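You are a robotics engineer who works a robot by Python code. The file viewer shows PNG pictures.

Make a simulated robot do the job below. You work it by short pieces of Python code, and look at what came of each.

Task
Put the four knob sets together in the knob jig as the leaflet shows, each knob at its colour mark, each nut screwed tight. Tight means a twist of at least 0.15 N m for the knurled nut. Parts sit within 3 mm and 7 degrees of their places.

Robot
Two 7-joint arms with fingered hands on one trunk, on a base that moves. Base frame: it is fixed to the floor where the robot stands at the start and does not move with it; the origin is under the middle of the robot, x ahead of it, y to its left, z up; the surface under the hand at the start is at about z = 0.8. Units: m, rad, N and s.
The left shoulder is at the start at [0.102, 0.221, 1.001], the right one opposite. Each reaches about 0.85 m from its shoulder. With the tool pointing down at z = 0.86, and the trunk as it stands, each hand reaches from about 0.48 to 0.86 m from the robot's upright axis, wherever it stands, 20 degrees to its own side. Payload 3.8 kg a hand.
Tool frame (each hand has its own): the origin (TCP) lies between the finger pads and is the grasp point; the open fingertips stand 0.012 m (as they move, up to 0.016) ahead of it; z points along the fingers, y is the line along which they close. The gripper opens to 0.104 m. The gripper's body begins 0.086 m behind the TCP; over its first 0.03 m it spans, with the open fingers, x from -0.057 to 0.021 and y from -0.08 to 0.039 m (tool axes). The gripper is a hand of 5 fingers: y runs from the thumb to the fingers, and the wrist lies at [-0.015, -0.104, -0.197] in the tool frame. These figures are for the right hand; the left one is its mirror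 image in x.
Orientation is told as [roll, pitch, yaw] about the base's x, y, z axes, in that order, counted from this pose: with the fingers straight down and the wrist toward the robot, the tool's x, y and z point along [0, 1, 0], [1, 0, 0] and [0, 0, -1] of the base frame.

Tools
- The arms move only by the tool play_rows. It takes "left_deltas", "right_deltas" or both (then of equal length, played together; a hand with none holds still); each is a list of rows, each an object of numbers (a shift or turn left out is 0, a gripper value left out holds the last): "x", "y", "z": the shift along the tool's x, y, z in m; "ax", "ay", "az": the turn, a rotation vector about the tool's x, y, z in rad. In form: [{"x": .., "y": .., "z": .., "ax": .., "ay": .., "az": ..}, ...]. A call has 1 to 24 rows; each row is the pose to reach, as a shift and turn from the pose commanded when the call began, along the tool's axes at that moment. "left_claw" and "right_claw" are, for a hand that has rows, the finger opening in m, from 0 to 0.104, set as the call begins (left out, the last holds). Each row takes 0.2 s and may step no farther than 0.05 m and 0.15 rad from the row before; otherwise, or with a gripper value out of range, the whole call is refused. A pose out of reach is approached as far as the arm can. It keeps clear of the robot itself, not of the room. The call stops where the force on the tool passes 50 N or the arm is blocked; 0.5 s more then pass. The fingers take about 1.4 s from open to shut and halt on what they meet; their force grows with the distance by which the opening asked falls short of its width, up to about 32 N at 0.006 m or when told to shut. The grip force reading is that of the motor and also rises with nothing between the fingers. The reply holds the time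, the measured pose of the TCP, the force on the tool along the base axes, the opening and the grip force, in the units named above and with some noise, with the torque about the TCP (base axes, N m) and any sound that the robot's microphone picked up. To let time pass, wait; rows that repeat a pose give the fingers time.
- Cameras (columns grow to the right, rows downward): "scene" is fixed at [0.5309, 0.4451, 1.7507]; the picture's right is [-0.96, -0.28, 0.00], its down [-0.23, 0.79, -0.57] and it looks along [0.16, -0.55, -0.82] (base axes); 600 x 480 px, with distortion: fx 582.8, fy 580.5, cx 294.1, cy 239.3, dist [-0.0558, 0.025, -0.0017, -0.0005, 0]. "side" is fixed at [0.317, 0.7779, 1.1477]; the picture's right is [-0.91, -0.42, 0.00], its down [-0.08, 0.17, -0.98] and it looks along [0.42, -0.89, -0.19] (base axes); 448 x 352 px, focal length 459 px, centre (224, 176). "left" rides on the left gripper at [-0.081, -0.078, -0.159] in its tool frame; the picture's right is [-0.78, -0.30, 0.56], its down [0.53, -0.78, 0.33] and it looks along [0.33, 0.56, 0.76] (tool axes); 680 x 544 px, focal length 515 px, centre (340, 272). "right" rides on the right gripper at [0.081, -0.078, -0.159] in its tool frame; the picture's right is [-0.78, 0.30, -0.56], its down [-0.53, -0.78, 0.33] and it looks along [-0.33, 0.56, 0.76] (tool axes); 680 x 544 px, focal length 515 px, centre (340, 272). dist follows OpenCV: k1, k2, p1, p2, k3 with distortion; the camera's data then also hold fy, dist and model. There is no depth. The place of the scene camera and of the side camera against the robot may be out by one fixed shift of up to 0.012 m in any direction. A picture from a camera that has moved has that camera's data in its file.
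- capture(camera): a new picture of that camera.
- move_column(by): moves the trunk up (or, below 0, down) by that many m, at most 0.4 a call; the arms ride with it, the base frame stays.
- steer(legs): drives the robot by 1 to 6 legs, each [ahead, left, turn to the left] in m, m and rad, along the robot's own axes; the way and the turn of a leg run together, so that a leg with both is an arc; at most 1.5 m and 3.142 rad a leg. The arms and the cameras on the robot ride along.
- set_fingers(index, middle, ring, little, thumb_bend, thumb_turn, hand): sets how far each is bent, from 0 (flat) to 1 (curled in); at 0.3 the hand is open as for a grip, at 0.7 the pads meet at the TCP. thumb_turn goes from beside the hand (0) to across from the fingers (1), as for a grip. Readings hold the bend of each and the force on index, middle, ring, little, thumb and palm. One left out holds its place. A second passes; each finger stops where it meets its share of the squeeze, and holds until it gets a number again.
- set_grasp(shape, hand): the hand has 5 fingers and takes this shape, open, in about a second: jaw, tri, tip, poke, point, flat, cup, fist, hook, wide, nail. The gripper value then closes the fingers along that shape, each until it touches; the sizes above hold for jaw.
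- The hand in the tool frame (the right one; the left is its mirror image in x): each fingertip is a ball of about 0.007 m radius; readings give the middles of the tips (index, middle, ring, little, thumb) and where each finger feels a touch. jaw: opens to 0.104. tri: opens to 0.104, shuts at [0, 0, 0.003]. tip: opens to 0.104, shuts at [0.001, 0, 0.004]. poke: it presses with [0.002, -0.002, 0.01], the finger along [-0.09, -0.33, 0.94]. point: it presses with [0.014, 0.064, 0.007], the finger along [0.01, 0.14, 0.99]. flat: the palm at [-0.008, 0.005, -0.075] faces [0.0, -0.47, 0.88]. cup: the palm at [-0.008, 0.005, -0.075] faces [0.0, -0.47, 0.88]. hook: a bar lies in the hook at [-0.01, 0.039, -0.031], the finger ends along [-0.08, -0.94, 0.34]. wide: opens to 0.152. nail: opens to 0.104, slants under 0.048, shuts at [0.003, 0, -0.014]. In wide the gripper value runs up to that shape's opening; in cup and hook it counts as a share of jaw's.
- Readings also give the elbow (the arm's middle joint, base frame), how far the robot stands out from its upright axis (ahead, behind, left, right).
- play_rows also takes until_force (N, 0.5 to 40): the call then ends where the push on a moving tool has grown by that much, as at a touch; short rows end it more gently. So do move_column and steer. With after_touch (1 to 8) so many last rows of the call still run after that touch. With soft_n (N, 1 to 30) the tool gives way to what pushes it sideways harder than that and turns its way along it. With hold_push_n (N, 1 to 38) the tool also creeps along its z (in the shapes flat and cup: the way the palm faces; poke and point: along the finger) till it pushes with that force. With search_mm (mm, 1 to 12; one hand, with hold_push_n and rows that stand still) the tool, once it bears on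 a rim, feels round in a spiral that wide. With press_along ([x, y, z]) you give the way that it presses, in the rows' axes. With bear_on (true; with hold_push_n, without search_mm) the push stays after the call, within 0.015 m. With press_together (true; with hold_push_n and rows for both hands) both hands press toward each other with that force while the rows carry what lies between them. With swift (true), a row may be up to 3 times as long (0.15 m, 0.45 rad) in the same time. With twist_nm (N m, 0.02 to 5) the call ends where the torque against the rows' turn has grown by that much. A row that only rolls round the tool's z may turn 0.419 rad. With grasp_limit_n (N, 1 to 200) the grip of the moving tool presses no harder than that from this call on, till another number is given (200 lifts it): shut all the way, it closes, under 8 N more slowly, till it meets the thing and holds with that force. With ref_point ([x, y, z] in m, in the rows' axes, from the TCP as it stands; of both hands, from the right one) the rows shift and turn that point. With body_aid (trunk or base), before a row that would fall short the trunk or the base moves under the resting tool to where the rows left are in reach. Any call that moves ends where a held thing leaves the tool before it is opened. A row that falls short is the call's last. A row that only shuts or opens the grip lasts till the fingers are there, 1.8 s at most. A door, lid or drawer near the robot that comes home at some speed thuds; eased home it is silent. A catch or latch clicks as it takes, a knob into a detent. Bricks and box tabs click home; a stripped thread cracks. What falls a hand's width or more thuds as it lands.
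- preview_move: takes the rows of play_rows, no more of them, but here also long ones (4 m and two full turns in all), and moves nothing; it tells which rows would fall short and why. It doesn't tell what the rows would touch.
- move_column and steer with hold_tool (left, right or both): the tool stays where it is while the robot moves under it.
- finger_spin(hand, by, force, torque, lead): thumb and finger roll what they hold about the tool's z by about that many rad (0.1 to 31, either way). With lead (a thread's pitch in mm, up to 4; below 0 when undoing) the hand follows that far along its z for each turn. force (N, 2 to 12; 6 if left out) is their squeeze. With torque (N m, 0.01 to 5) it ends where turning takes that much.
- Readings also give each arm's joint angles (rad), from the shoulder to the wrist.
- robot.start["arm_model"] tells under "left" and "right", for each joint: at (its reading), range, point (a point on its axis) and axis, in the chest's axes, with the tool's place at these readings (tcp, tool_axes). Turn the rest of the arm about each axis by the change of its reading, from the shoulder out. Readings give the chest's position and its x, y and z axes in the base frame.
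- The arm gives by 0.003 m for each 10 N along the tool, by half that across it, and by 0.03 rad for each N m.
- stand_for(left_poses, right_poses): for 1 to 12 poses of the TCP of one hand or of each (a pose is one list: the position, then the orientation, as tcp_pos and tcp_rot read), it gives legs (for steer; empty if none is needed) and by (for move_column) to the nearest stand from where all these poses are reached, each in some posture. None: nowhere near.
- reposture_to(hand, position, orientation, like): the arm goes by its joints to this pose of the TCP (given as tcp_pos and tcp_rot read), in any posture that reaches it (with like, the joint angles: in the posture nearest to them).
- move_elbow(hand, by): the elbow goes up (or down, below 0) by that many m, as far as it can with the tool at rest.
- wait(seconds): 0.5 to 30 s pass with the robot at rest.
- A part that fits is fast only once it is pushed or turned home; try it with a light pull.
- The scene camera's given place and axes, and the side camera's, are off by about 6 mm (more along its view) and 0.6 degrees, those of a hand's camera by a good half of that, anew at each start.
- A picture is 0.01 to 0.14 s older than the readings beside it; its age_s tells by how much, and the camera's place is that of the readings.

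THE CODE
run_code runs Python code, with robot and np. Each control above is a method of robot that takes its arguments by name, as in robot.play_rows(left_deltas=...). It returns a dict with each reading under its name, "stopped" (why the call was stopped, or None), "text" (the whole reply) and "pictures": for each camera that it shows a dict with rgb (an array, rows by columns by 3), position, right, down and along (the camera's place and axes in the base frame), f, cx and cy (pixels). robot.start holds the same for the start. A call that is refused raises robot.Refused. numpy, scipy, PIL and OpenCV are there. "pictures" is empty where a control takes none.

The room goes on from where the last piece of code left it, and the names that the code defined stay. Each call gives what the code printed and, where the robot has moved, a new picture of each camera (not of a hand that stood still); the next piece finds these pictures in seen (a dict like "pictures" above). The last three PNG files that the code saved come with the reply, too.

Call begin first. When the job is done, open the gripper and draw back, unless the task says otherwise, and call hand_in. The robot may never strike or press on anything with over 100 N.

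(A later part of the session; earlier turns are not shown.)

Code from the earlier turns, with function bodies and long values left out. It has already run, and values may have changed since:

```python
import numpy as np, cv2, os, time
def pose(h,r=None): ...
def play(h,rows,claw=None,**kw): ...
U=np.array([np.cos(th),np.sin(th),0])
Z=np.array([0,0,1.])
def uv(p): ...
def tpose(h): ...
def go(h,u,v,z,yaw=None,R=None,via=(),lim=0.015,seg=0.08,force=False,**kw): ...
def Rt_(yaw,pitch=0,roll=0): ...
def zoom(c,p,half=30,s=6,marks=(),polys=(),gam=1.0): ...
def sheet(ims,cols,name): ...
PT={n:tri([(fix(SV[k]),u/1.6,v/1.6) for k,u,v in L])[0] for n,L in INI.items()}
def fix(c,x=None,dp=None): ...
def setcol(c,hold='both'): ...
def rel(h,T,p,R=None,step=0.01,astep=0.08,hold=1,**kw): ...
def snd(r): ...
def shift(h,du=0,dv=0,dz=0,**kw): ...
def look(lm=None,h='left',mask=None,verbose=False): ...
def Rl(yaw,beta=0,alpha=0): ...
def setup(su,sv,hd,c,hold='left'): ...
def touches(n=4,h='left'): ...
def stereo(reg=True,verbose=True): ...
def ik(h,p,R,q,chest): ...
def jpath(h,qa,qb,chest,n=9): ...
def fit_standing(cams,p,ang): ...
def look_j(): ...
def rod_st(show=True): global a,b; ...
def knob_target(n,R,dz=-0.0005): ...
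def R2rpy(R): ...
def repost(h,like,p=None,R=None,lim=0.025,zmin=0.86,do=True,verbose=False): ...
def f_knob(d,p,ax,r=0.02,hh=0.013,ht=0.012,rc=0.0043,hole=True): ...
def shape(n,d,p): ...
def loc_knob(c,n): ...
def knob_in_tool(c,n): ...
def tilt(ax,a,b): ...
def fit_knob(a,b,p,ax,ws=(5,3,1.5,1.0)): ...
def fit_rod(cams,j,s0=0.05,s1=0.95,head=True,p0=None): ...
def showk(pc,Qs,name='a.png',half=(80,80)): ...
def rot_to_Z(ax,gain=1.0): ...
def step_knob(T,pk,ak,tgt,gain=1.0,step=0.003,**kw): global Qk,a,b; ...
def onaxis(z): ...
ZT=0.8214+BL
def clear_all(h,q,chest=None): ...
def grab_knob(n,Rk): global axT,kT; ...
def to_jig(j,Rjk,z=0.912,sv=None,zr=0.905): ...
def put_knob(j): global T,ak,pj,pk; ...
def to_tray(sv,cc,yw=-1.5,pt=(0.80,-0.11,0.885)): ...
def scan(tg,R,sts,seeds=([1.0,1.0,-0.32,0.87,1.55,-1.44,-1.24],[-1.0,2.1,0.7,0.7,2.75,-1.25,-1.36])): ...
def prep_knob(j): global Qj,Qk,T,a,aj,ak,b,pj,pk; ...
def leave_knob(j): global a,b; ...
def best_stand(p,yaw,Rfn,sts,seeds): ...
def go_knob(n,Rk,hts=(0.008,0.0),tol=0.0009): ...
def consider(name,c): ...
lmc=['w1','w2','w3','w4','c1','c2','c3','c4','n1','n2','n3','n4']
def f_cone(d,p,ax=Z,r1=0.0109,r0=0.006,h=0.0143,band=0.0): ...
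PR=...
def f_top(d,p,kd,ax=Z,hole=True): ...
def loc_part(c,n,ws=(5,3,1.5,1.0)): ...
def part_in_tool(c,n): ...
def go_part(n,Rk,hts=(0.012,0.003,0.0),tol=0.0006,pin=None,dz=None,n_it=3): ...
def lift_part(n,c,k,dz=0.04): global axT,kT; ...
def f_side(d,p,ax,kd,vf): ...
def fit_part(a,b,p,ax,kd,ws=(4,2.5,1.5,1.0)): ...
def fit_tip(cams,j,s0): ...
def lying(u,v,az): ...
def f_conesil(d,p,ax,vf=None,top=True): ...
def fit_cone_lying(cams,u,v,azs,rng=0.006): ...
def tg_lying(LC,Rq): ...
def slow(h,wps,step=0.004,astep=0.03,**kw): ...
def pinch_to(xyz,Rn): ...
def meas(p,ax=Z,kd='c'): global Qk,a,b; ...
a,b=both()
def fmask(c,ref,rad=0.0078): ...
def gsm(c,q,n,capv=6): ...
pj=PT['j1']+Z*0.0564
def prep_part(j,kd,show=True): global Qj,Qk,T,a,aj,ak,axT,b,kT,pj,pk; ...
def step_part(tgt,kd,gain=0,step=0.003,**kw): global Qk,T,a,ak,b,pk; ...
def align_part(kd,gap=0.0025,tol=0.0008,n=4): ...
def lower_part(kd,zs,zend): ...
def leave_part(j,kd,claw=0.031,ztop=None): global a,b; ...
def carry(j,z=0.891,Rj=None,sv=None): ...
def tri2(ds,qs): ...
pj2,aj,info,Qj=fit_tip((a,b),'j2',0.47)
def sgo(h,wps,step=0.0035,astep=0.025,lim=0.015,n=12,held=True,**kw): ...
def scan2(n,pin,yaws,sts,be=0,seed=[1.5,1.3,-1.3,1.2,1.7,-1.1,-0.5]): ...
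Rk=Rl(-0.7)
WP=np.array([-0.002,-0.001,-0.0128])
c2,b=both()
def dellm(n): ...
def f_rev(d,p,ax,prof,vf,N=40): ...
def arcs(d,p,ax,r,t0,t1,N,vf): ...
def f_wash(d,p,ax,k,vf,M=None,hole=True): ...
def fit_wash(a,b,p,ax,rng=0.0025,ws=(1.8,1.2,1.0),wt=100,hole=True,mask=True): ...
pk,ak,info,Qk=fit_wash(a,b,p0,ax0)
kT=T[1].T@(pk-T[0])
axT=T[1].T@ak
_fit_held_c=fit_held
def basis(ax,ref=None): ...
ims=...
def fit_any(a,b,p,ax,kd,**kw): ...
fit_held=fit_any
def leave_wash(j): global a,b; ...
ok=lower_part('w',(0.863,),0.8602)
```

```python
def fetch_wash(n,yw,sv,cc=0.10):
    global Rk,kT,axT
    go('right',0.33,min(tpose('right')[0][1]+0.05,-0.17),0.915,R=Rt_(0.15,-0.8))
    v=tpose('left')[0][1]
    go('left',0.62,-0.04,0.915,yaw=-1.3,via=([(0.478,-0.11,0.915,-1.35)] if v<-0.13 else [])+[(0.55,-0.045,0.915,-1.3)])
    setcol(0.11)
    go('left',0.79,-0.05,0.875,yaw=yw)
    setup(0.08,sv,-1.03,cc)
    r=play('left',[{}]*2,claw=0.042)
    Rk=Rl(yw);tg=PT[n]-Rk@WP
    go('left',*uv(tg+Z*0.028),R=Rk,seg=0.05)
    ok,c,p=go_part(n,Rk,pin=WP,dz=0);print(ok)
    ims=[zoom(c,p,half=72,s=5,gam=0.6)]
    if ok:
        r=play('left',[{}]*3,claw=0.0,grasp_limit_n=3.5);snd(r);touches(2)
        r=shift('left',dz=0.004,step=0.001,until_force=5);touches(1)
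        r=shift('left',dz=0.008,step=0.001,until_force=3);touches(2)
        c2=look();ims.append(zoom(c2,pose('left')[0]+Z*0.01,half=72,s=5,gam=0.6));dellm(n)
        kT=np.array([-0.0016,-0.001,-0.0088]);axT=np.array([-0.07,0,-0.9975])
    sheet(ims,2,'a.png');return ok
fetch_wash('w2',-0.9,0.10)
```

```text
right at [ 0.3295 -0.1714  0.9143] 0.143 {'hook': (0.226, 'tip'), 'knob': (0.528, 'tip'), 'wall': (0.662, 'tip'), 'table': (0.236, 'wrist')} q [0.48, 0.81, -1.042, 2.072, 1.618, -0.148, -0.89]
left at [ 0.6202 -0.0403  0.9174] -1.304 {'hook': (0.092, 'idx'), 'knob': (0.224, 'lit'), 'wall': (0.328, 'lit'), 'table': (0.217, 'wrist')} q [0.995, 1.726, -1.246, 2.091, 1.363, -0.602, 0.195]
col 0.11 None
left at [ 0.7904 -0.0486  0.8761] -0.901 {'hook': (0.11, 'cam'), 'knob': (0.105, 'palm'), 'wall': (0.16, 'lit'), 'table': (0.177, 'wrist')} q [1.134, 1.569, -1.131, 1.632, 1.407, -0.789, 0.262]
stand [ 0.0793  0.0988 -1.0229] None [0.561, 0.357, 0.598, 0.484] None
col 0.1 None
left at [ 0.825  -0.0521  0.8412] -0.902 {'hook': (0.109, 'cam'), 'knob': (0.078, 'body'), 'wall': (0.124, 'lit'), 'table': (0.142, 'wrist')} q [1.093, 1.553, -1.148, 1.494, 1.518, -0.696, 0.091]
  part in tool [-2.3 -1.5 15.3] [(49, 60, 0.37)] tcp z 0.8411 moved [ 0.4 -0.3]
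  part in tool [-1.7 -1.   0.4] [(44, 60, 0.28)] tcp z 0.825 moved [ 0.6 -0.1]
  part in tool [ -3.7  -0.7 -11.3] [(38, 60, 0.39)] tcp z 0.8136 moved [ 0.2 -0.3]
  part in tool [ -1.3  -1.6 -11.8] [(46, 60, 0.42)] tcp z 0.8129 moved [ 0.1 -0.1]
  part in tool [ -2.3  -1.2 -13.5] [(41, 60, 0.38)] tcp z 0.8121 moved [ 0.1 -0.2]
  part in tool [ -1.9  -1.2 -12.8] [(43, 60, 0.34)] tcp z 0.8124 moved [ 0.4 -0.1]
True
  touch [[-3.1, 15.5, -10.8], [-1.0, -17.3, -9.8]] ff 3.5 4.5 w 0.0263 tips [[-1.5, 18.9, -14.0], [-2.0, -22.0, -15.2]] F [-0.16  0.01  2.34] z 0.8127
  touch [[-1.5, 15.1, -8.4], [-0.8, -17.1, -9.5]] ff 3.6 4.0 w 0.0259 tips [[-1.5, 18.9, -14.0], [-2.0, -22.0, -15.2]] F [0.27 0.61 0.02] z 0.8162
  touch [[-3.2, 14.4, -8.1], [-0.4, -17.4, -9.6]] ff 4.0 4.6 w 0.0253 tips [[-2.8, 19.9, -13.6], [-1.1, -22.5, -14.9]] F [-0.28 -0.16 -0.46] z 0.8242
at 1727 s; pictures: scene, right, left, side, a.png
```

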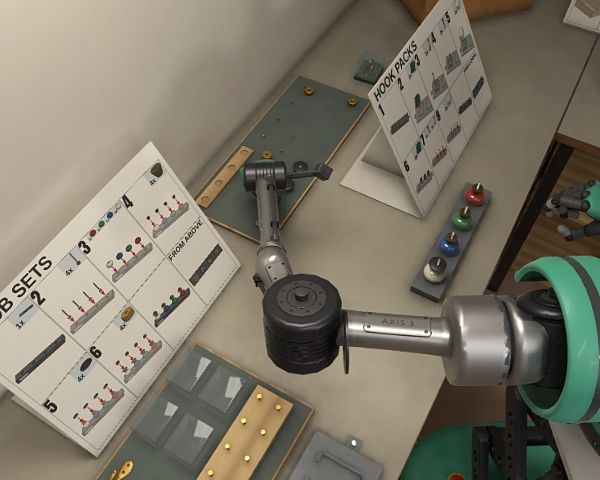

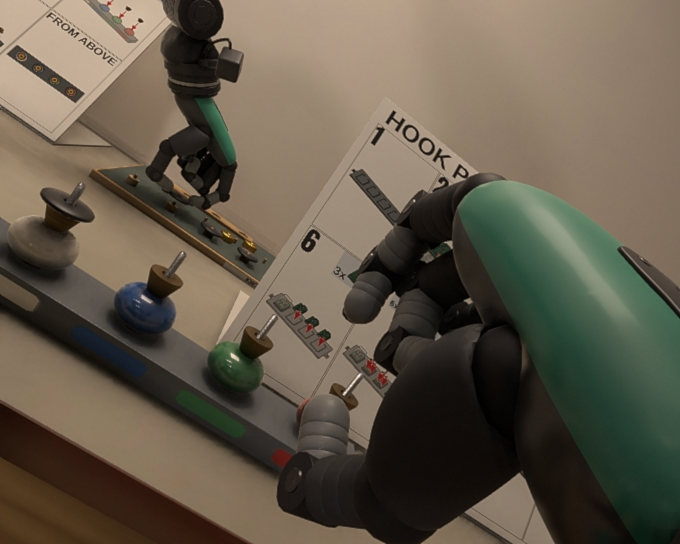

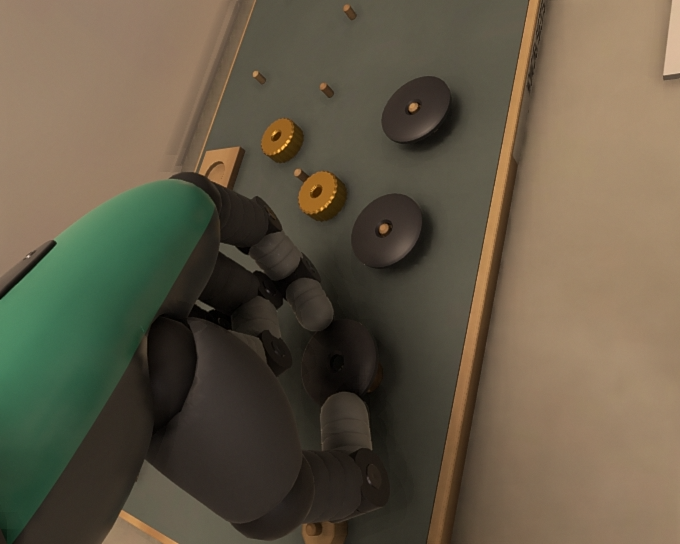

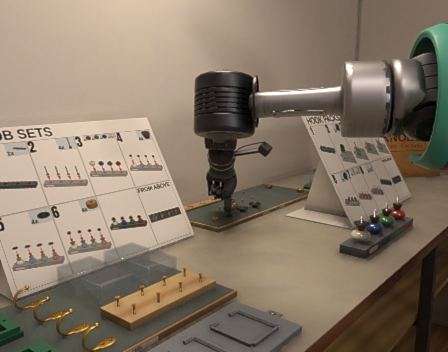

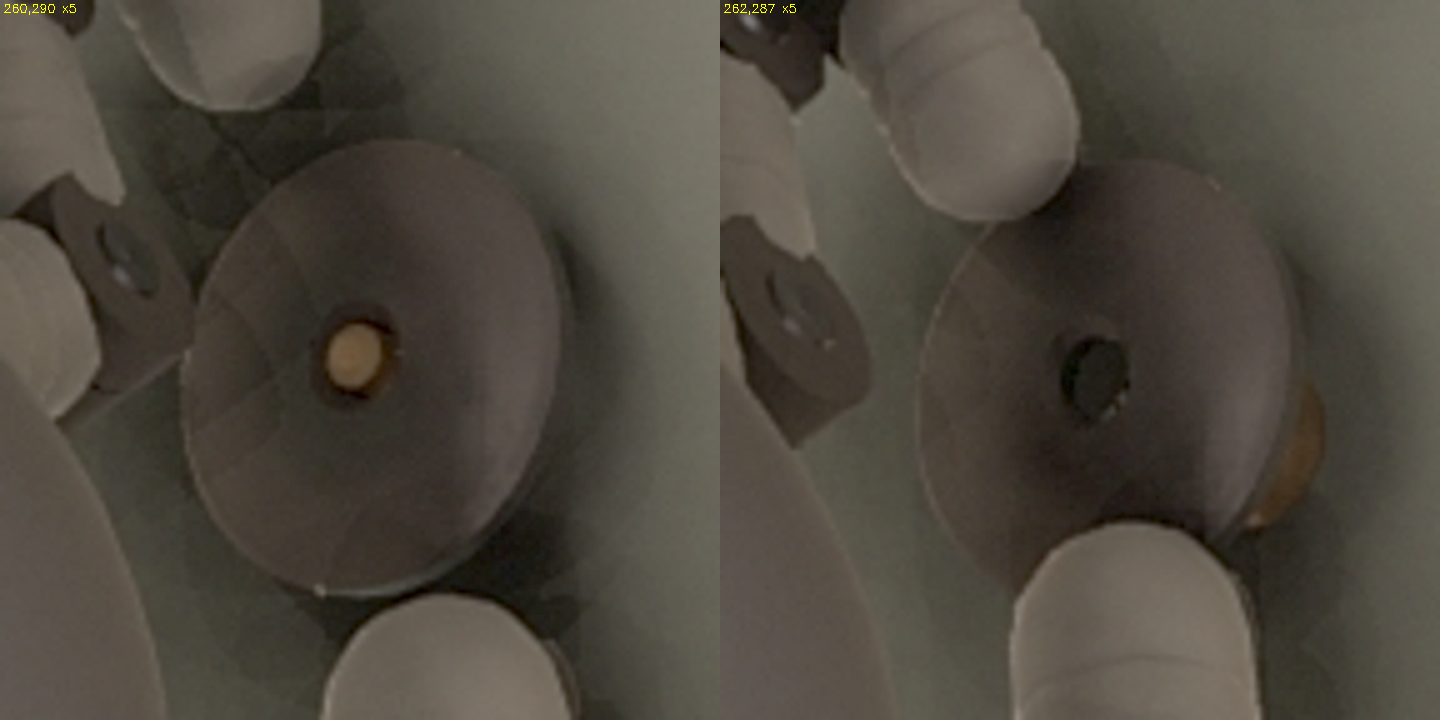

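```python
def bring_wash(j):
    r=shift('left',dz=0.025,step=0.003);touches(1)
    carry(j,z=0.895,Rj=Rl(-1.3,0.05))
    prep_part(j,'w',show=False)
    sheet([zoom(b,pk-Z*0.014,half=52,s=6,gam=0.6,polys=[Qk[1],Qj[1]]),zoom(a,pk-Z*0.014,half=78,s=4,gam=0.6,polys=[Qk[0],Qj[0]])],2,'a.png')
bring_wash('j2')
```

```text
touch [[-2.3, 13.8, -8.2], [0.8, -17.3, -8.7]] ff 3.5 4.2 w 0.0254 tips [[-1.6, 18.3, -14.0], [-1.1, -22.5, -14.9]] F [-0.41  0.24 -0.24] z 0.8504
left at [ 0.7506 -0.0649  0.8589] -1.395 (0.085, 'idx') q [1.073, 1.632, -1.119, 1.632, 1.908, -0.764, -0.525] ff 3.2 w [0.0254, 0.0255]
col 0.14 None
col 0.18 None
  touch [[-5.0, 14.5, -6.6], [-0.6, -17.3, -8.8]] ff 3.0 3.9 w 0.0255 tips [[-1.6, 18.3, -14.0], [-2.0, -21.8, -15.1]] F [ 0.45 -0.02 -0.12] z 0.8587
left at [ 0.4786 -0.1206  0.9013] -1.296 (0.091, 'lit') q [0.967, 1.456, -1.257, 2.398, 0.714, -0.949, 0.894] ff 2.3 w [0.0255, 0.0247, 0.0247, 0.0254, 0.0252]
  touch [[-2.2, 13.8, -6.9], [-1.5, -16.9, -9.7]] ff 2.4 3.2 w 0.0252 tips [[-1.7, 16.9, -12.5], [-2.0, -21.7, -15.2]] F [ 0.12  0.27 -0.08] z 0.896
right at [ 0.355  -0.2075  0.9062] 0.145 {'hook': (0.199, 'tip'), 'knob': (0.524, 'tip'), 'wall': (0.636, 'tip'), 'table': (0.209, 'wrist')} q [0.536, 0.731, -1.063, 1.972, 1.681, -0.168, -0.951]
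  reg left [-0.1  1.   0.2  0.3 -0.4  0.5] [(56, 76, 0.19)]
  reg right [-0.1  0.  -0.5  0.5  0.3 -0.2] [(41, 76, 0.15)]
part [ 0.4752 -0.1203  0.9035] [-0.062 -0.073  0.995] [(44, 56, 0.28), (48, 60, 0.21), -1.1] [-2.3 -0.2 -7.8]
rod tip [ 0.4748 -0.1203  0.8769] [ 0.002 -0.006  1.   ] [(28, 28, 0.25), (27, 28, 0.42)]
every row is in reach
left fin [0.956, 1.447, -1.264, 2.389, 0.693, -0.942, 0.901]
at 1760 s; pictures: scene, right, left, side, a.png
```

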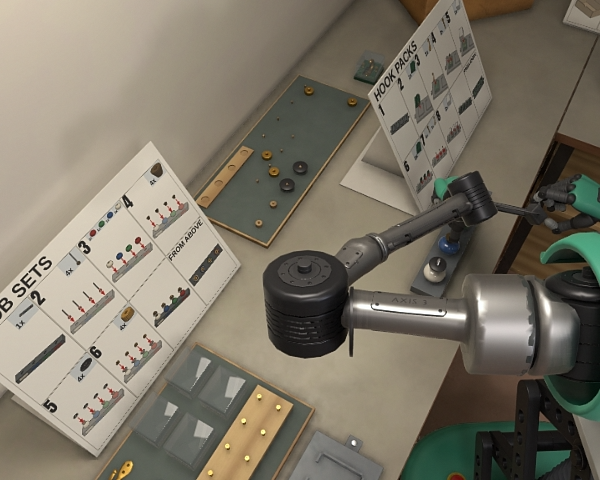

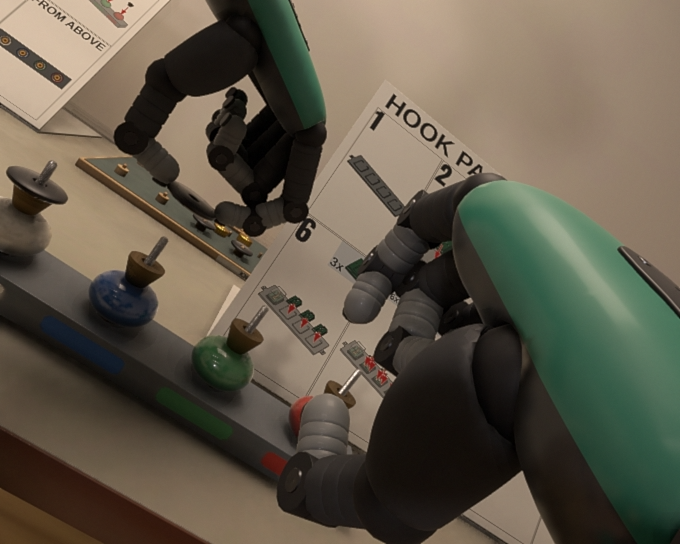

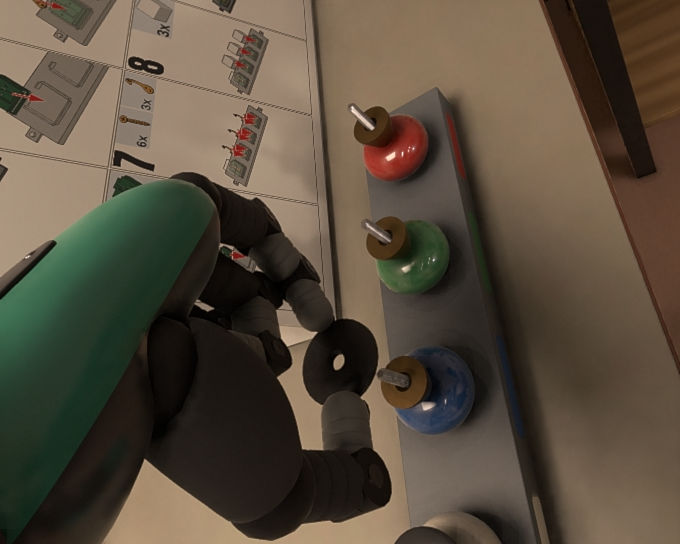

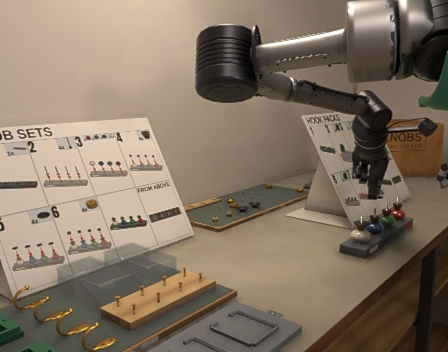

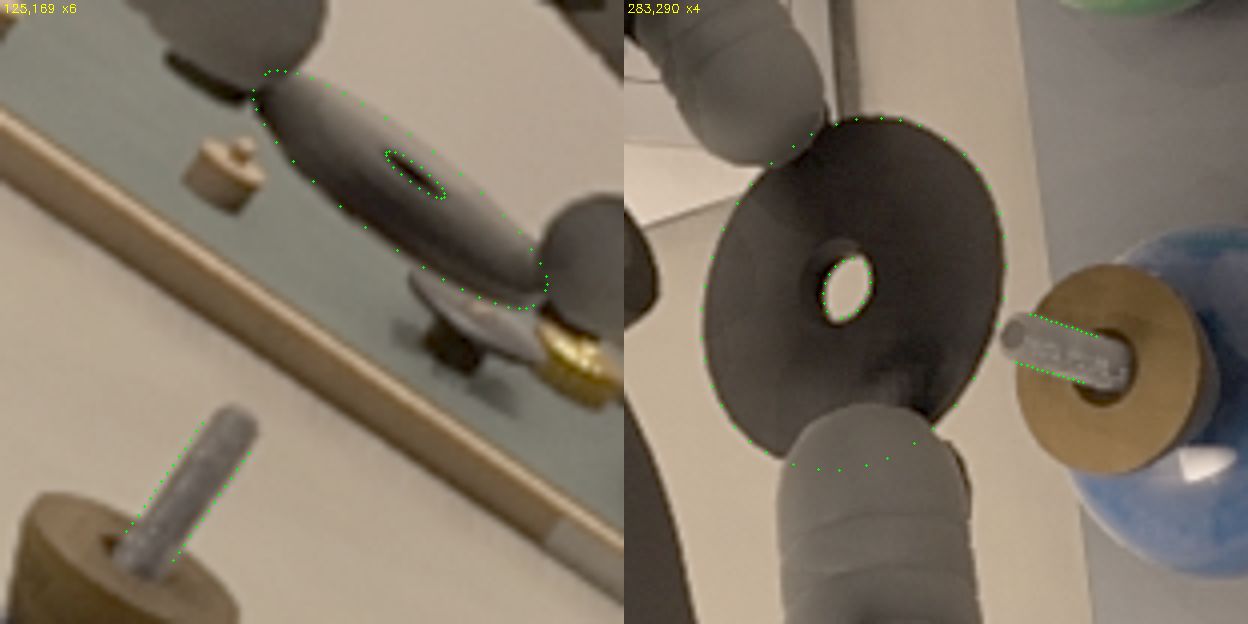

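```python
def put_wash(j):
    ok=align_part('w',gap=0.0035);print(ok)
    ims=[zoom(b,pk-Z*0.004,half=52,s=6,gam=0.6,polys=[Qk[1]],marks=[pj]),zoom(a,pk,half=52,s=6,gam=0.6,polys=[Qk[0]],marks=[pj])]
    sheet(ims,2,'a.png')
    if ok: ok=lower_part('w',(0.864,),0.8617);touches(1)
    if ok and pk[2]<0.8635:leave_wash(j)
put_wash('j2')
```

```text
F [0.3, 0.7, 0.6] bottom-axis [0.1 0.3] top z 0.8809 axis [-0.02  -0.016] [(40, 56, 0.26), (49, 60, 0.2), -0.4] in tool [-2.8 -0.9 -8.4]
True
  F [0.0, -0.3, -0.1] bottom-axis [-1.3 -0.3] top z 0.8699 axis [-0.021 -0.019] [(27, 40, 0.37), (25, 40, 0.23), -0.1] in tool [-2.8 -1.1 -8.4]
  F [-0.1, 0.3, 0.1] bottom-axis [ 0.3 -0.3] top z 0.8643 axis [-0.006 -0.016] [(28, 40, 0.2), (19, 40, 0.15), -0.2] in tool [-2.8 -1.  -8.5]
  F [-0.2, -0.7, -0.6] bottom-axis [0.  0.7] top z 0.8618 axis [-0.013 -0.014] [(28, 40, 0.31), (29, 40, 0.25), 0.2] in tool [-2.8 -1.  -8.5]
  touch [[-1.4, 14.2, -7.6], [-1.6, -17.0, -9.3]] ff 2.5 3.2 w 0.0252 tips [[-1.7, 16.9, -12.5], [-2.0, -21.7, -15.2]] F [-0.13 -0.29  0.47] z 0.8528
placed [0.6 0.3] z 0.8615 [-0.05  -0.005  0.999] [(40, 40, 0.13), (38, 40, 0.16), -0.5]
at 1776 s; pictures: scene, left, side, a.png, b.png
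```

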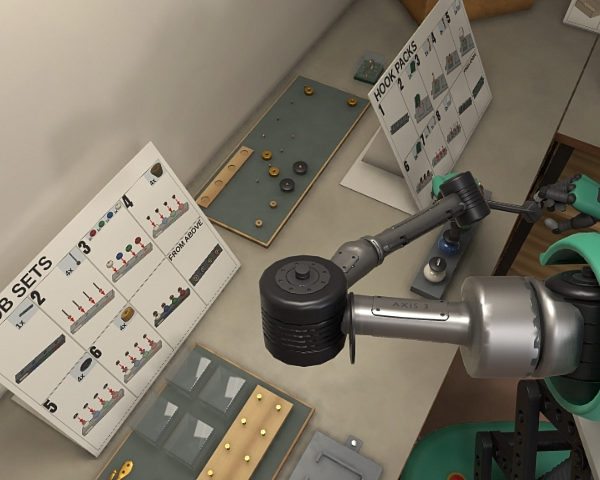

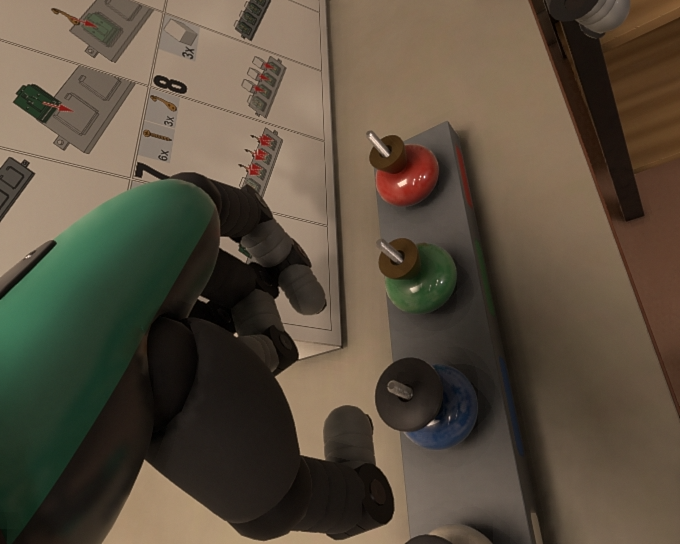

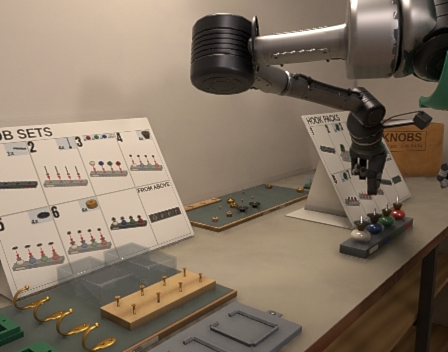

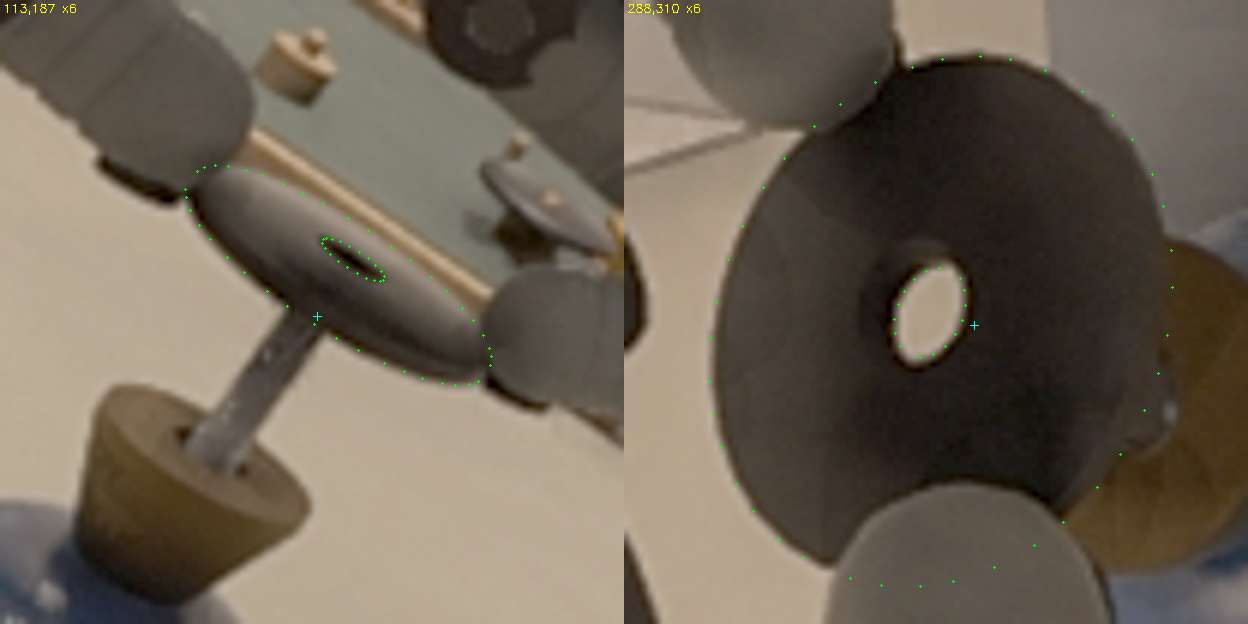

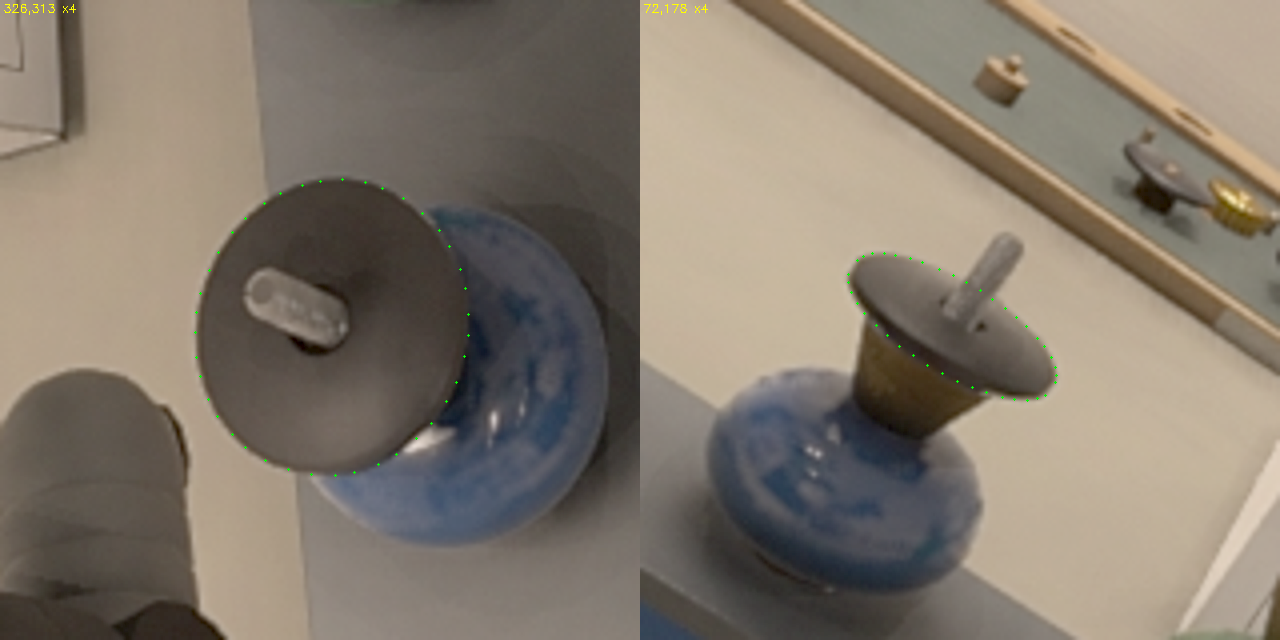

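```python
WP=np.array([-0.002,-0.001,-0.0134])
fetch_wash('w3',-1.0,0.08)
```

```text
right at [ 0.3314 -0.1707  0.9147] 0.151 {'hook': (0.227, 'tip'), 'knob': (0.528, 'tip'), 'wall': (0.663, 'tip'), 'table': (0.237, 'wrist')} q [0.421, 0.787, -1.028, 2.124, 1.265, -0.161, -0.59]
left at [ 0.623  -0.0416  0.916 ] -1.303 {'hook': (0.092, 'idx'), 'knob': (0.222, 'lit'), 'wall': (0.326, 'lit'), 'table': (0.216, 'wrist')} q [0.939, 1.812, -1.229, 2.122, 1.429, -0.538, 0.134]
col 0.11 None
left at [ 0.7933 -0.0496  0.8728] -0.996 {'hook': (0.123, 'cam'), 'knob': (0.098, 'palm'), 'wall': (0.155, 'lit'), 'table': (0.176, 'wrist')} q [1.049, 1.632, -1.1, 1.614, 1.597, -0.721, 0.024]
stand [ 0.0808  0.0788 -1.0259] None [0.545, 0.372, 0.608, 0.464] None
col 0.1 None
left at [ 0.8236 -0.1076  0.8417] -1.008 {'hook': (0.066, 'cam'), 'knob': (0.102, 'wrist'), 'wall': (0.124, 'lit'), 'table': (0.143, 'wrist')} q [1.082, 1.429, -1.068, 1.396, 1.536, -0.766, -0.044]
  part in tool [-1.1  0.3 16.6] [(40, 60, 0.18)] tcp z 0.8412 moved [0.6 0.1]
  part in tool [-1.6 -0.4 -1.8] [(48, 60, 0.3)] tcp z 0.8232 moved [ 0.8 -0.1]
  part in tool [ -2.5  -1.5 -10.6] [(43, 60, 0.38)] tcp z 0.8144 moved [ 0.4 -0.2]
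  part in tool [ -2.5  -1.1 -14.2] [(41, 60, 0.3)] tcp z 0.8104 moved [ 0.2 -0.2]
  part in tool [ -1.9  -0.7 -11.7] [(46, 60, 0.36)] tcp z 0.8132 moved [0.4 0.1]
  part in tool [ -1.9  -1.4 -13.8] [(37, 60, 0.4)] tcp z 0.8115 moved [ 0.1 -0. ]
True
  touch [[-1.4, 13.9, -12.9], [-2.9, -17.1, -10.4]] ff 3.2 3.9 w 0.0265 tips [[-1.5, 19.0, -13.7], [-1.8, -21.9, -14.4]] F [-0.01  0.62  1.56] z 0.8116
  touch [[-1.3, 14.2, -13.2], [-3.9, -17.0, -9.5]] ff 2.5 3.1 w 0.0259 tips [[-1.5, 19.0, -13.7], [-1.8, -21.9, -14.4]] F [ 0.16 -0.05  0.01] z 0.8154
  touch [[-0.8, 13.7, -13.0], [-4.2, -16.6, -8.7]] ff 2.5 3.1 w 0.0259 tips [[-1.5, 19.0, -13.7], [-1.8, -21.9, -14.4]] F [ 0.06  0.28 -0.2 ] z 0.8219
at 1803 s; pictures: scene, right, left, side, a.png
```

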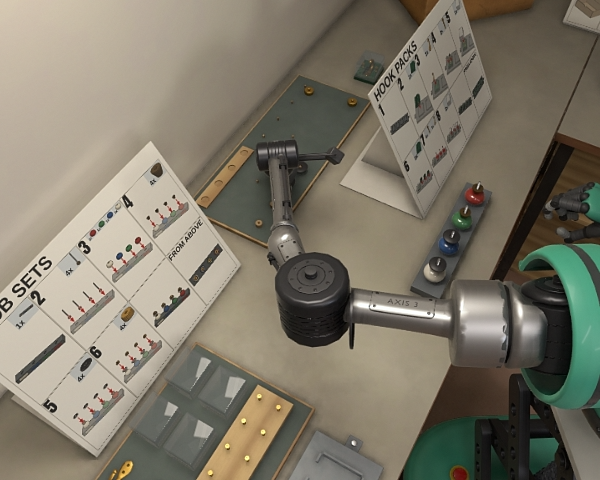

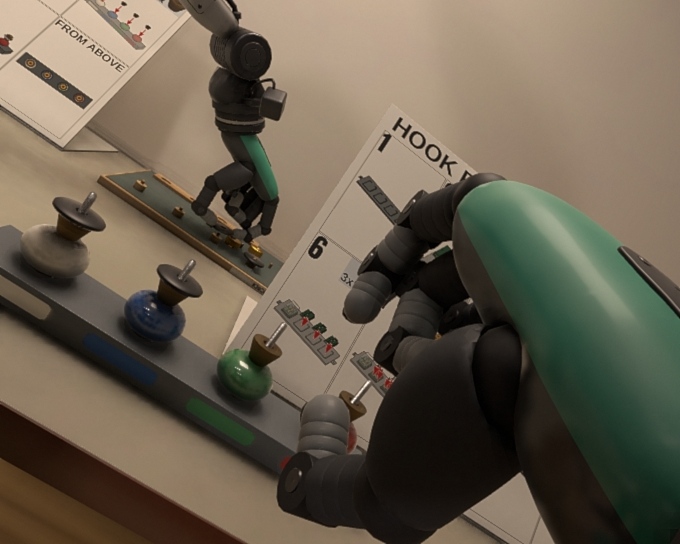

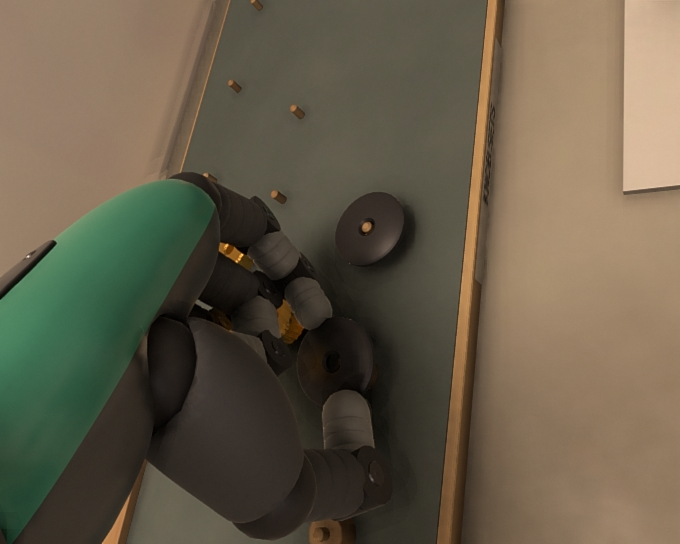

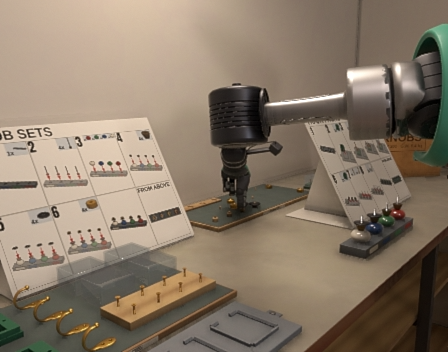

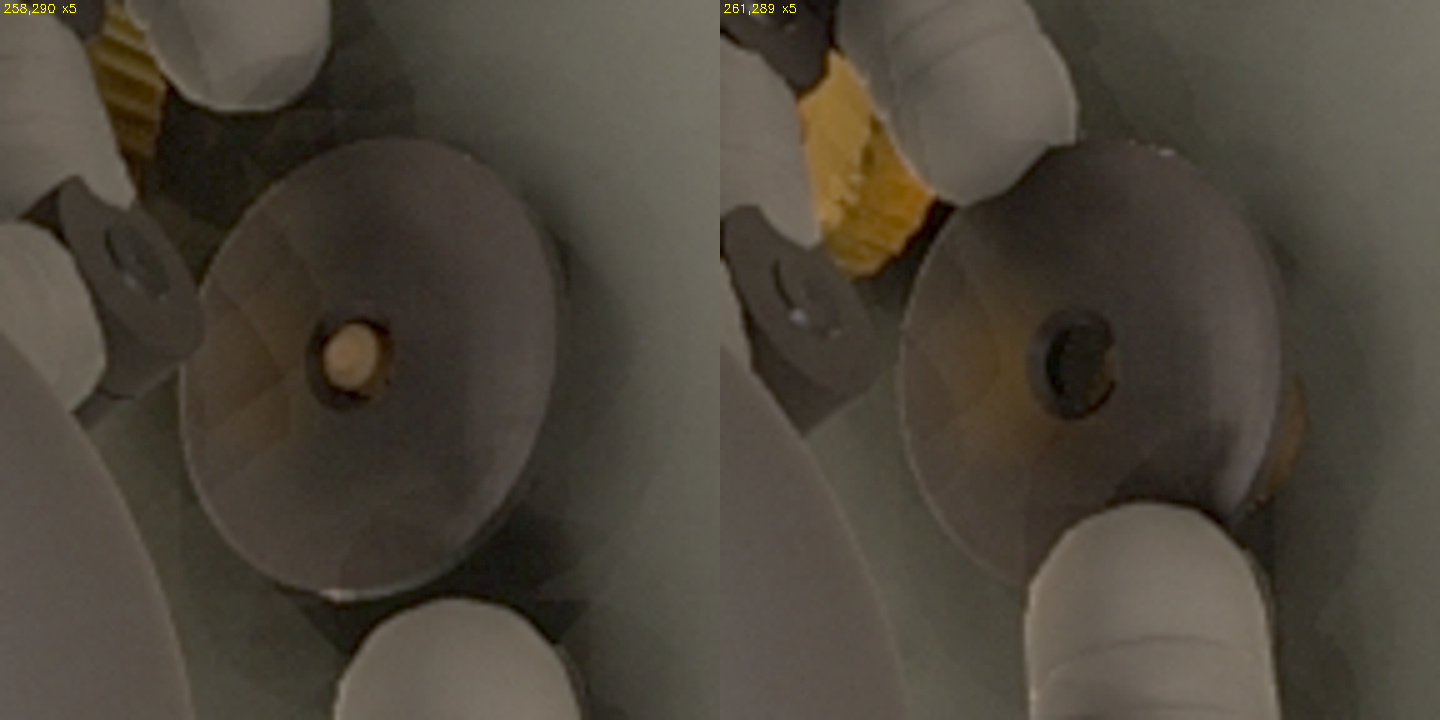

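```python
c=look(lmc);T=fix(c)['T']
tgp=PT['w3']-Rk@np.array([-0.002,-0.001,-0.0125])
r=rel('left',T,tgp+Z*0.0075,Rk,step=0.001,until_force=1.2)
c=look(lmc);T=fix(c)['T'];print(np.round(Rk.T@(T[0]-tgp)*1000,1))
r=rel('left',T,tgp,Rk,step=0.001,until_force=1.2);touches(1)
c=look(lmc);sheet([zoom(c,PT['w3'],half=72,s=5,gam=0.6,marks=[PT['w3']])],1,'a.png')
```

```text
[-0.   0.2 -8.7]
STOP stopped in row 10 (left hand): the force on the tool changed by as much as was asked; the commanded pose now lies on the row's line, as far along as the tool got
  touch [[-2.9, 13.9, -13.3], [-3.7, -17.2, -10.2]] ff 3.1 3.6 w 0.0257 tips [[-1.5, 19.0, -13.7], [-1.8, -21.9, -14.4]] F [ 0.9  -0.81  1.06] z 0.8118
at 1809 s; pictures: scene, left, side, a.png
```

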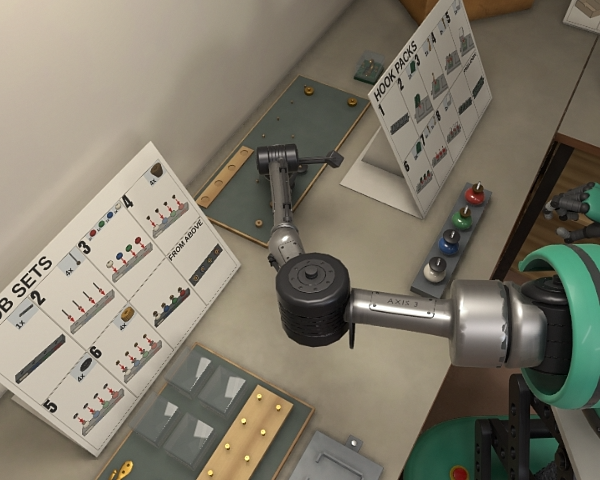

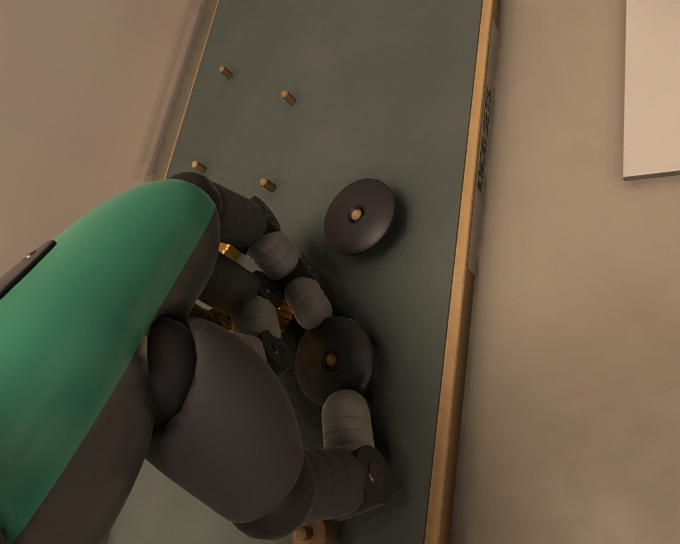

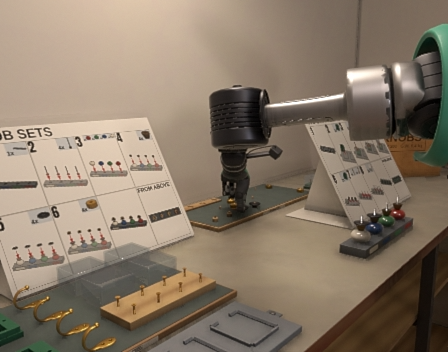

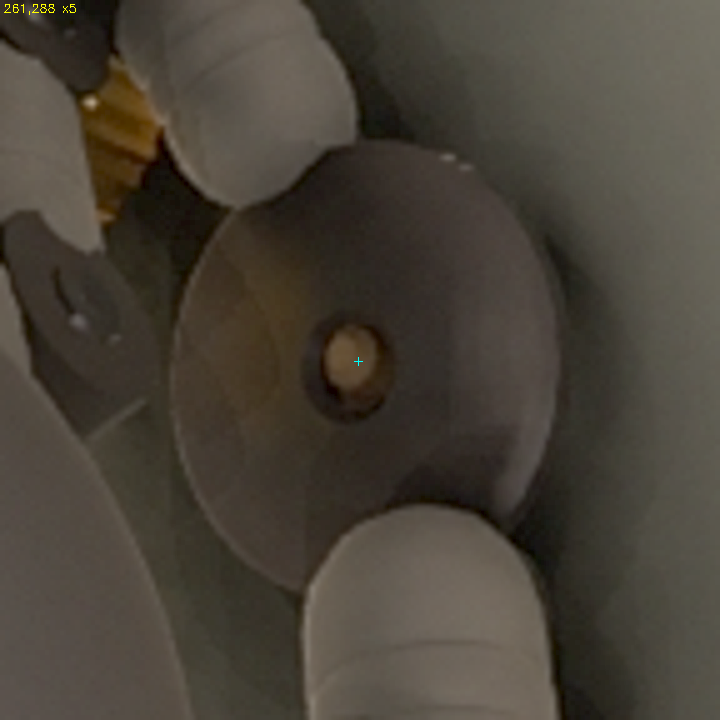

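```python
def grip_wash(n,Rk,hts=(0.012,0.003,0.0)):
    global kT,axT
    ok,c,p=go_part(n,Rk,hts=hts,pin=WP,dz=0,tol=0.0005);print(ok)
    ims=[zoom(c,p,half=72,s=5,gam=0.6)]
    if ok:
        r=play('left',[{}]*3,claw=0.0,grasp_limit_n=3.8);snd(r);m,F=touches(3)
        ok=m[:,2].min()>-0.0118
    if ok:
        r=shift('left',dz=0.004,step=0.001,until_force=5);m,F=touches(2);ok=m[:,2].min()>-0.011
    if ok:
        r=shift('left',dz=0.008,step=0.001,until_force=3);touches(2);dellm(n)
        kT=np.array([-0.002,-0.001,-0.0086]);axT=np.array([-0.03,0,-0.9995])
    c2=look();ims.append(zoom(c2,pose('left')[0]+Z*0.01,half=72,s=5,gam=0.6))
    sheet(ims,2,'a.png');return ok
r=play('left',[{}]*3,claw=0.041)
WP=np.array([-0.002,-0.001,-0.0122]);Rk=Rl(-1.0,0,-0.025);lmc.append('w3')
print(grip_wash('w3',Rk,hts=(0,)))
```

```text
part in tool [ -2.5  -1.4 -12.5] [(50, 60, 0.36)] tcp z 0.8121 moved [-0.1  0.4]
  part in tool [ -1.1  -1.1 -11.9] [(44, 60, 0.51)] tcp z 0.8134 moved [-0.3  0.8]
  part in tool [ -2.2  -1.2 -12.7] [(42, 60, 0.31)] tcp z 0.8122 moved [-0.1  0.5]
  part in tool [ -2.3  -1.1 -11.8] [(46, 60, 0.42)] tcp z 0.8129 moved [-0.2  0.5]
True
  touch [[-1.0, 14.8, -8.9], [-3.3, -15.8, -8.9]] ff 5.8 5.4 w 0.0246 tips [[-2.4, 18.7, -13.6], [-1.8, -21.6, -14.8]] F [-0.03  0.68  1.97] z 0.8126
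  touch [[-0.5, 14.5, -8.8], [-2.9, -16.0, -8.2]] ff 4.5 3.9 w 0.0243 tips [[-2.4, 18.7, -13.6], [-1.8, -21.7, -14.6]] F [-0.09 -0.14  0.05] z 0.8175
  touch [[-1.1, 13.7, -9.1], [-3.4, -16.2, -8.1]] ff 4.5 3.9 w 0.0243 tips [[-2.4, 18.7, -13.6], [-1.8, -21.7, -14.6]] F [-0.03  0.01 -0.2 ] z 0.8252
True
at 1824 s; pictures: scene, left, side, a.png
```

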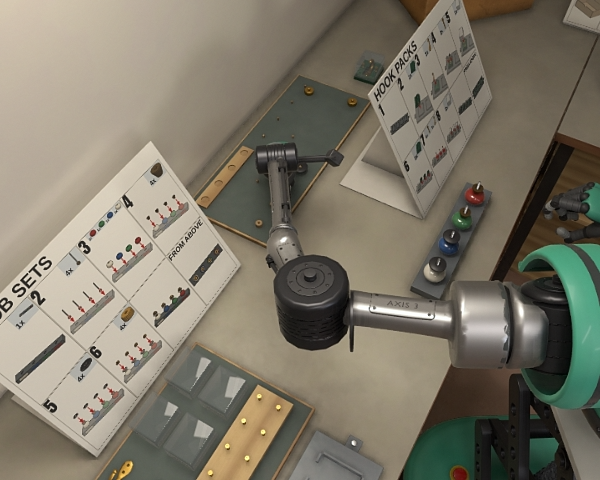

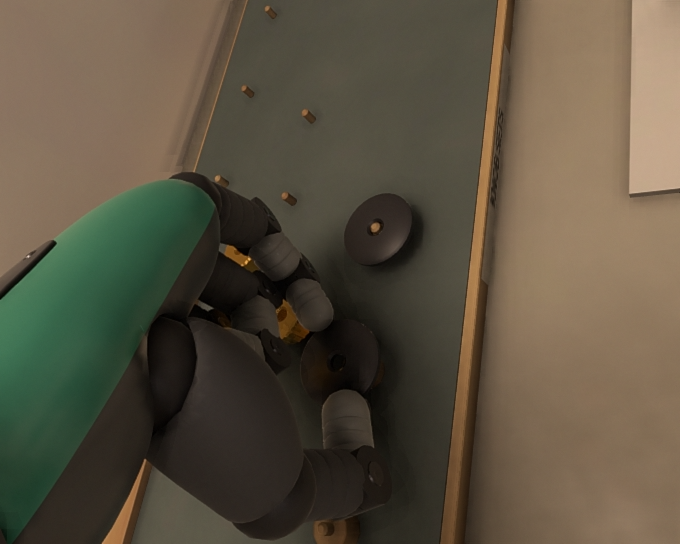

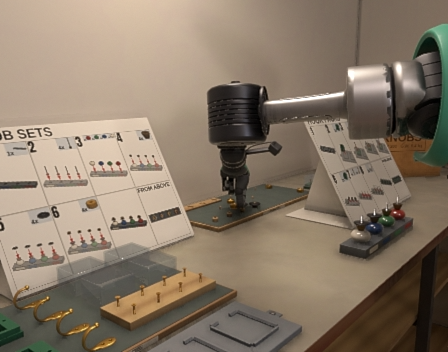

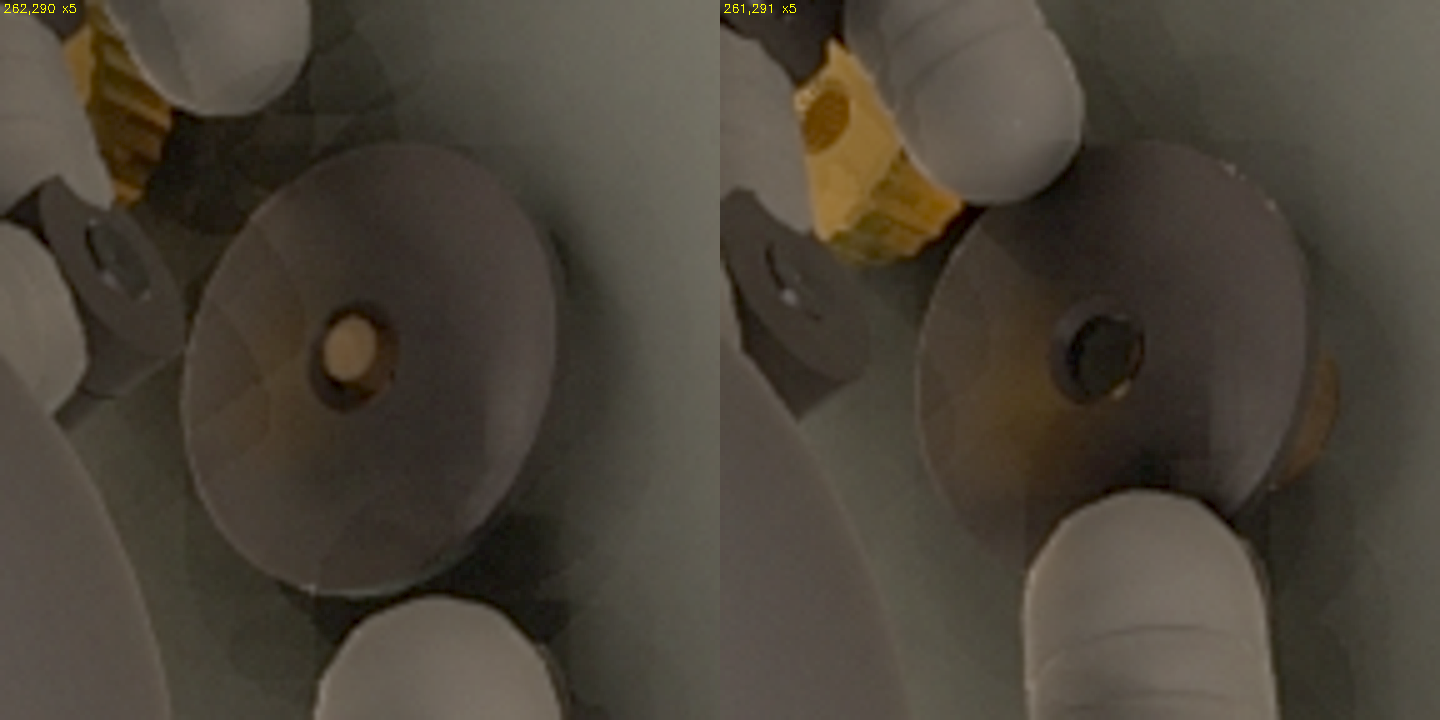

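```python
def bring_wash(j):
    r=shift('left',dz=0.025,step=0.003);touches(1)
    carry(j,z=0.895,Rj=Rl(-1.3,0,-0.025))
    prep_part(j,'w',show=False)
    sheet([zoom(b,pk-Z*0.014,half=52,s=6,gam=0.6,polys=[Qk[1],Qj[1]]),zoom(a,pk-Z*0.014,half=78,s=4,gam=0.6,polys=[Qk[0],Qj[0]])],2,'a.png')
bring_wash('j3')
```

```text
touch [[-0.1, 13.8, -7.7], [-2.4, -15.7, -7.6]] ff 4.6 3.8 w 0.0243 tips [[-2.4, 18.7, -13.6], [-1.8, -21.7, -14.6]] F [ 0.25  0.13 -0.14] z 0.85
left at [ 0.7504 -0.0643  0.8608] -1.405 (0.087, 'idx') q [0.991, 1.693, -1.079, 1.651, 2.002, -0.737, -0.607] ff 4.9 w [0.0243, 0.0243, 0.0243]
col 0.14 None
col 0.18 None
  touch [[0.0, 14.1, -8.5], [-1.9, -16.1, -7.6]] ff 4.8 3.8 w 0.0243 tips [[-2.4, 18.7, -13.6], [-1.8, -21.7, -14.6]] F [-0.35  0.48 -0.31] z 0.8602
left at [ 0.4777 -0.1929  0.9037] -1.3 (0.077, 'lit') q [1.005, 1.283, -1.248, 2.25, 0.742, -0.96, 0.871] ff 4.5 w [0.0243, 0.0243, 0.0243, 0.0242, 0.0242, 0.0242]
  touch [[-0.2, 13.8, -8.1], [-1.5, -16.0, -7.2]] ff 4.6 3.6 w 0.0242 tips [[-2.4, 18.7, -13.6], [-1.8, -21.7, -14.6]] F [ 0.14  0.07 -0.09] z 0.8956
right at [ 0.3526 -0.2765  0.9058] 0.144 {'hook': (0.201, 'tip'), 'knob': (0.567, 'tip'), 'wall': (0.638, 'tip'), 'table': (0.21, 'wrist')} q [0.463, 0.667, -0.86, 1.848, 1.894, -0.363, -1.196]
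  reg left [ 0.9  0.1 -0.7  0.4 -0.2 -1. ] [(26, 76, 0.18)]
  reg right [ 0.4  0.3 -0.4  0.1  0.6  0.1] [(40, 76, 0.22)]
part [ 0.476  -0.1919  0.9037] [-0.121 -0.034  0.992] [(36, 56, 0.28), (25, 60, 0.22), -4.7] [-3.2 -0.5 -8.8]
rod tip [ 0.4744 -0.1893  0.8769] [0. 0. 1.] [(28, 28, 0.16), (28, 28, 0.44)]
every row is in reach
left fin [0.991, 1.278, -1.253, 2.244, 0.717, -0.951, 0.881]
at 1864 s; pictures: scene, right, left, side, a.png
```

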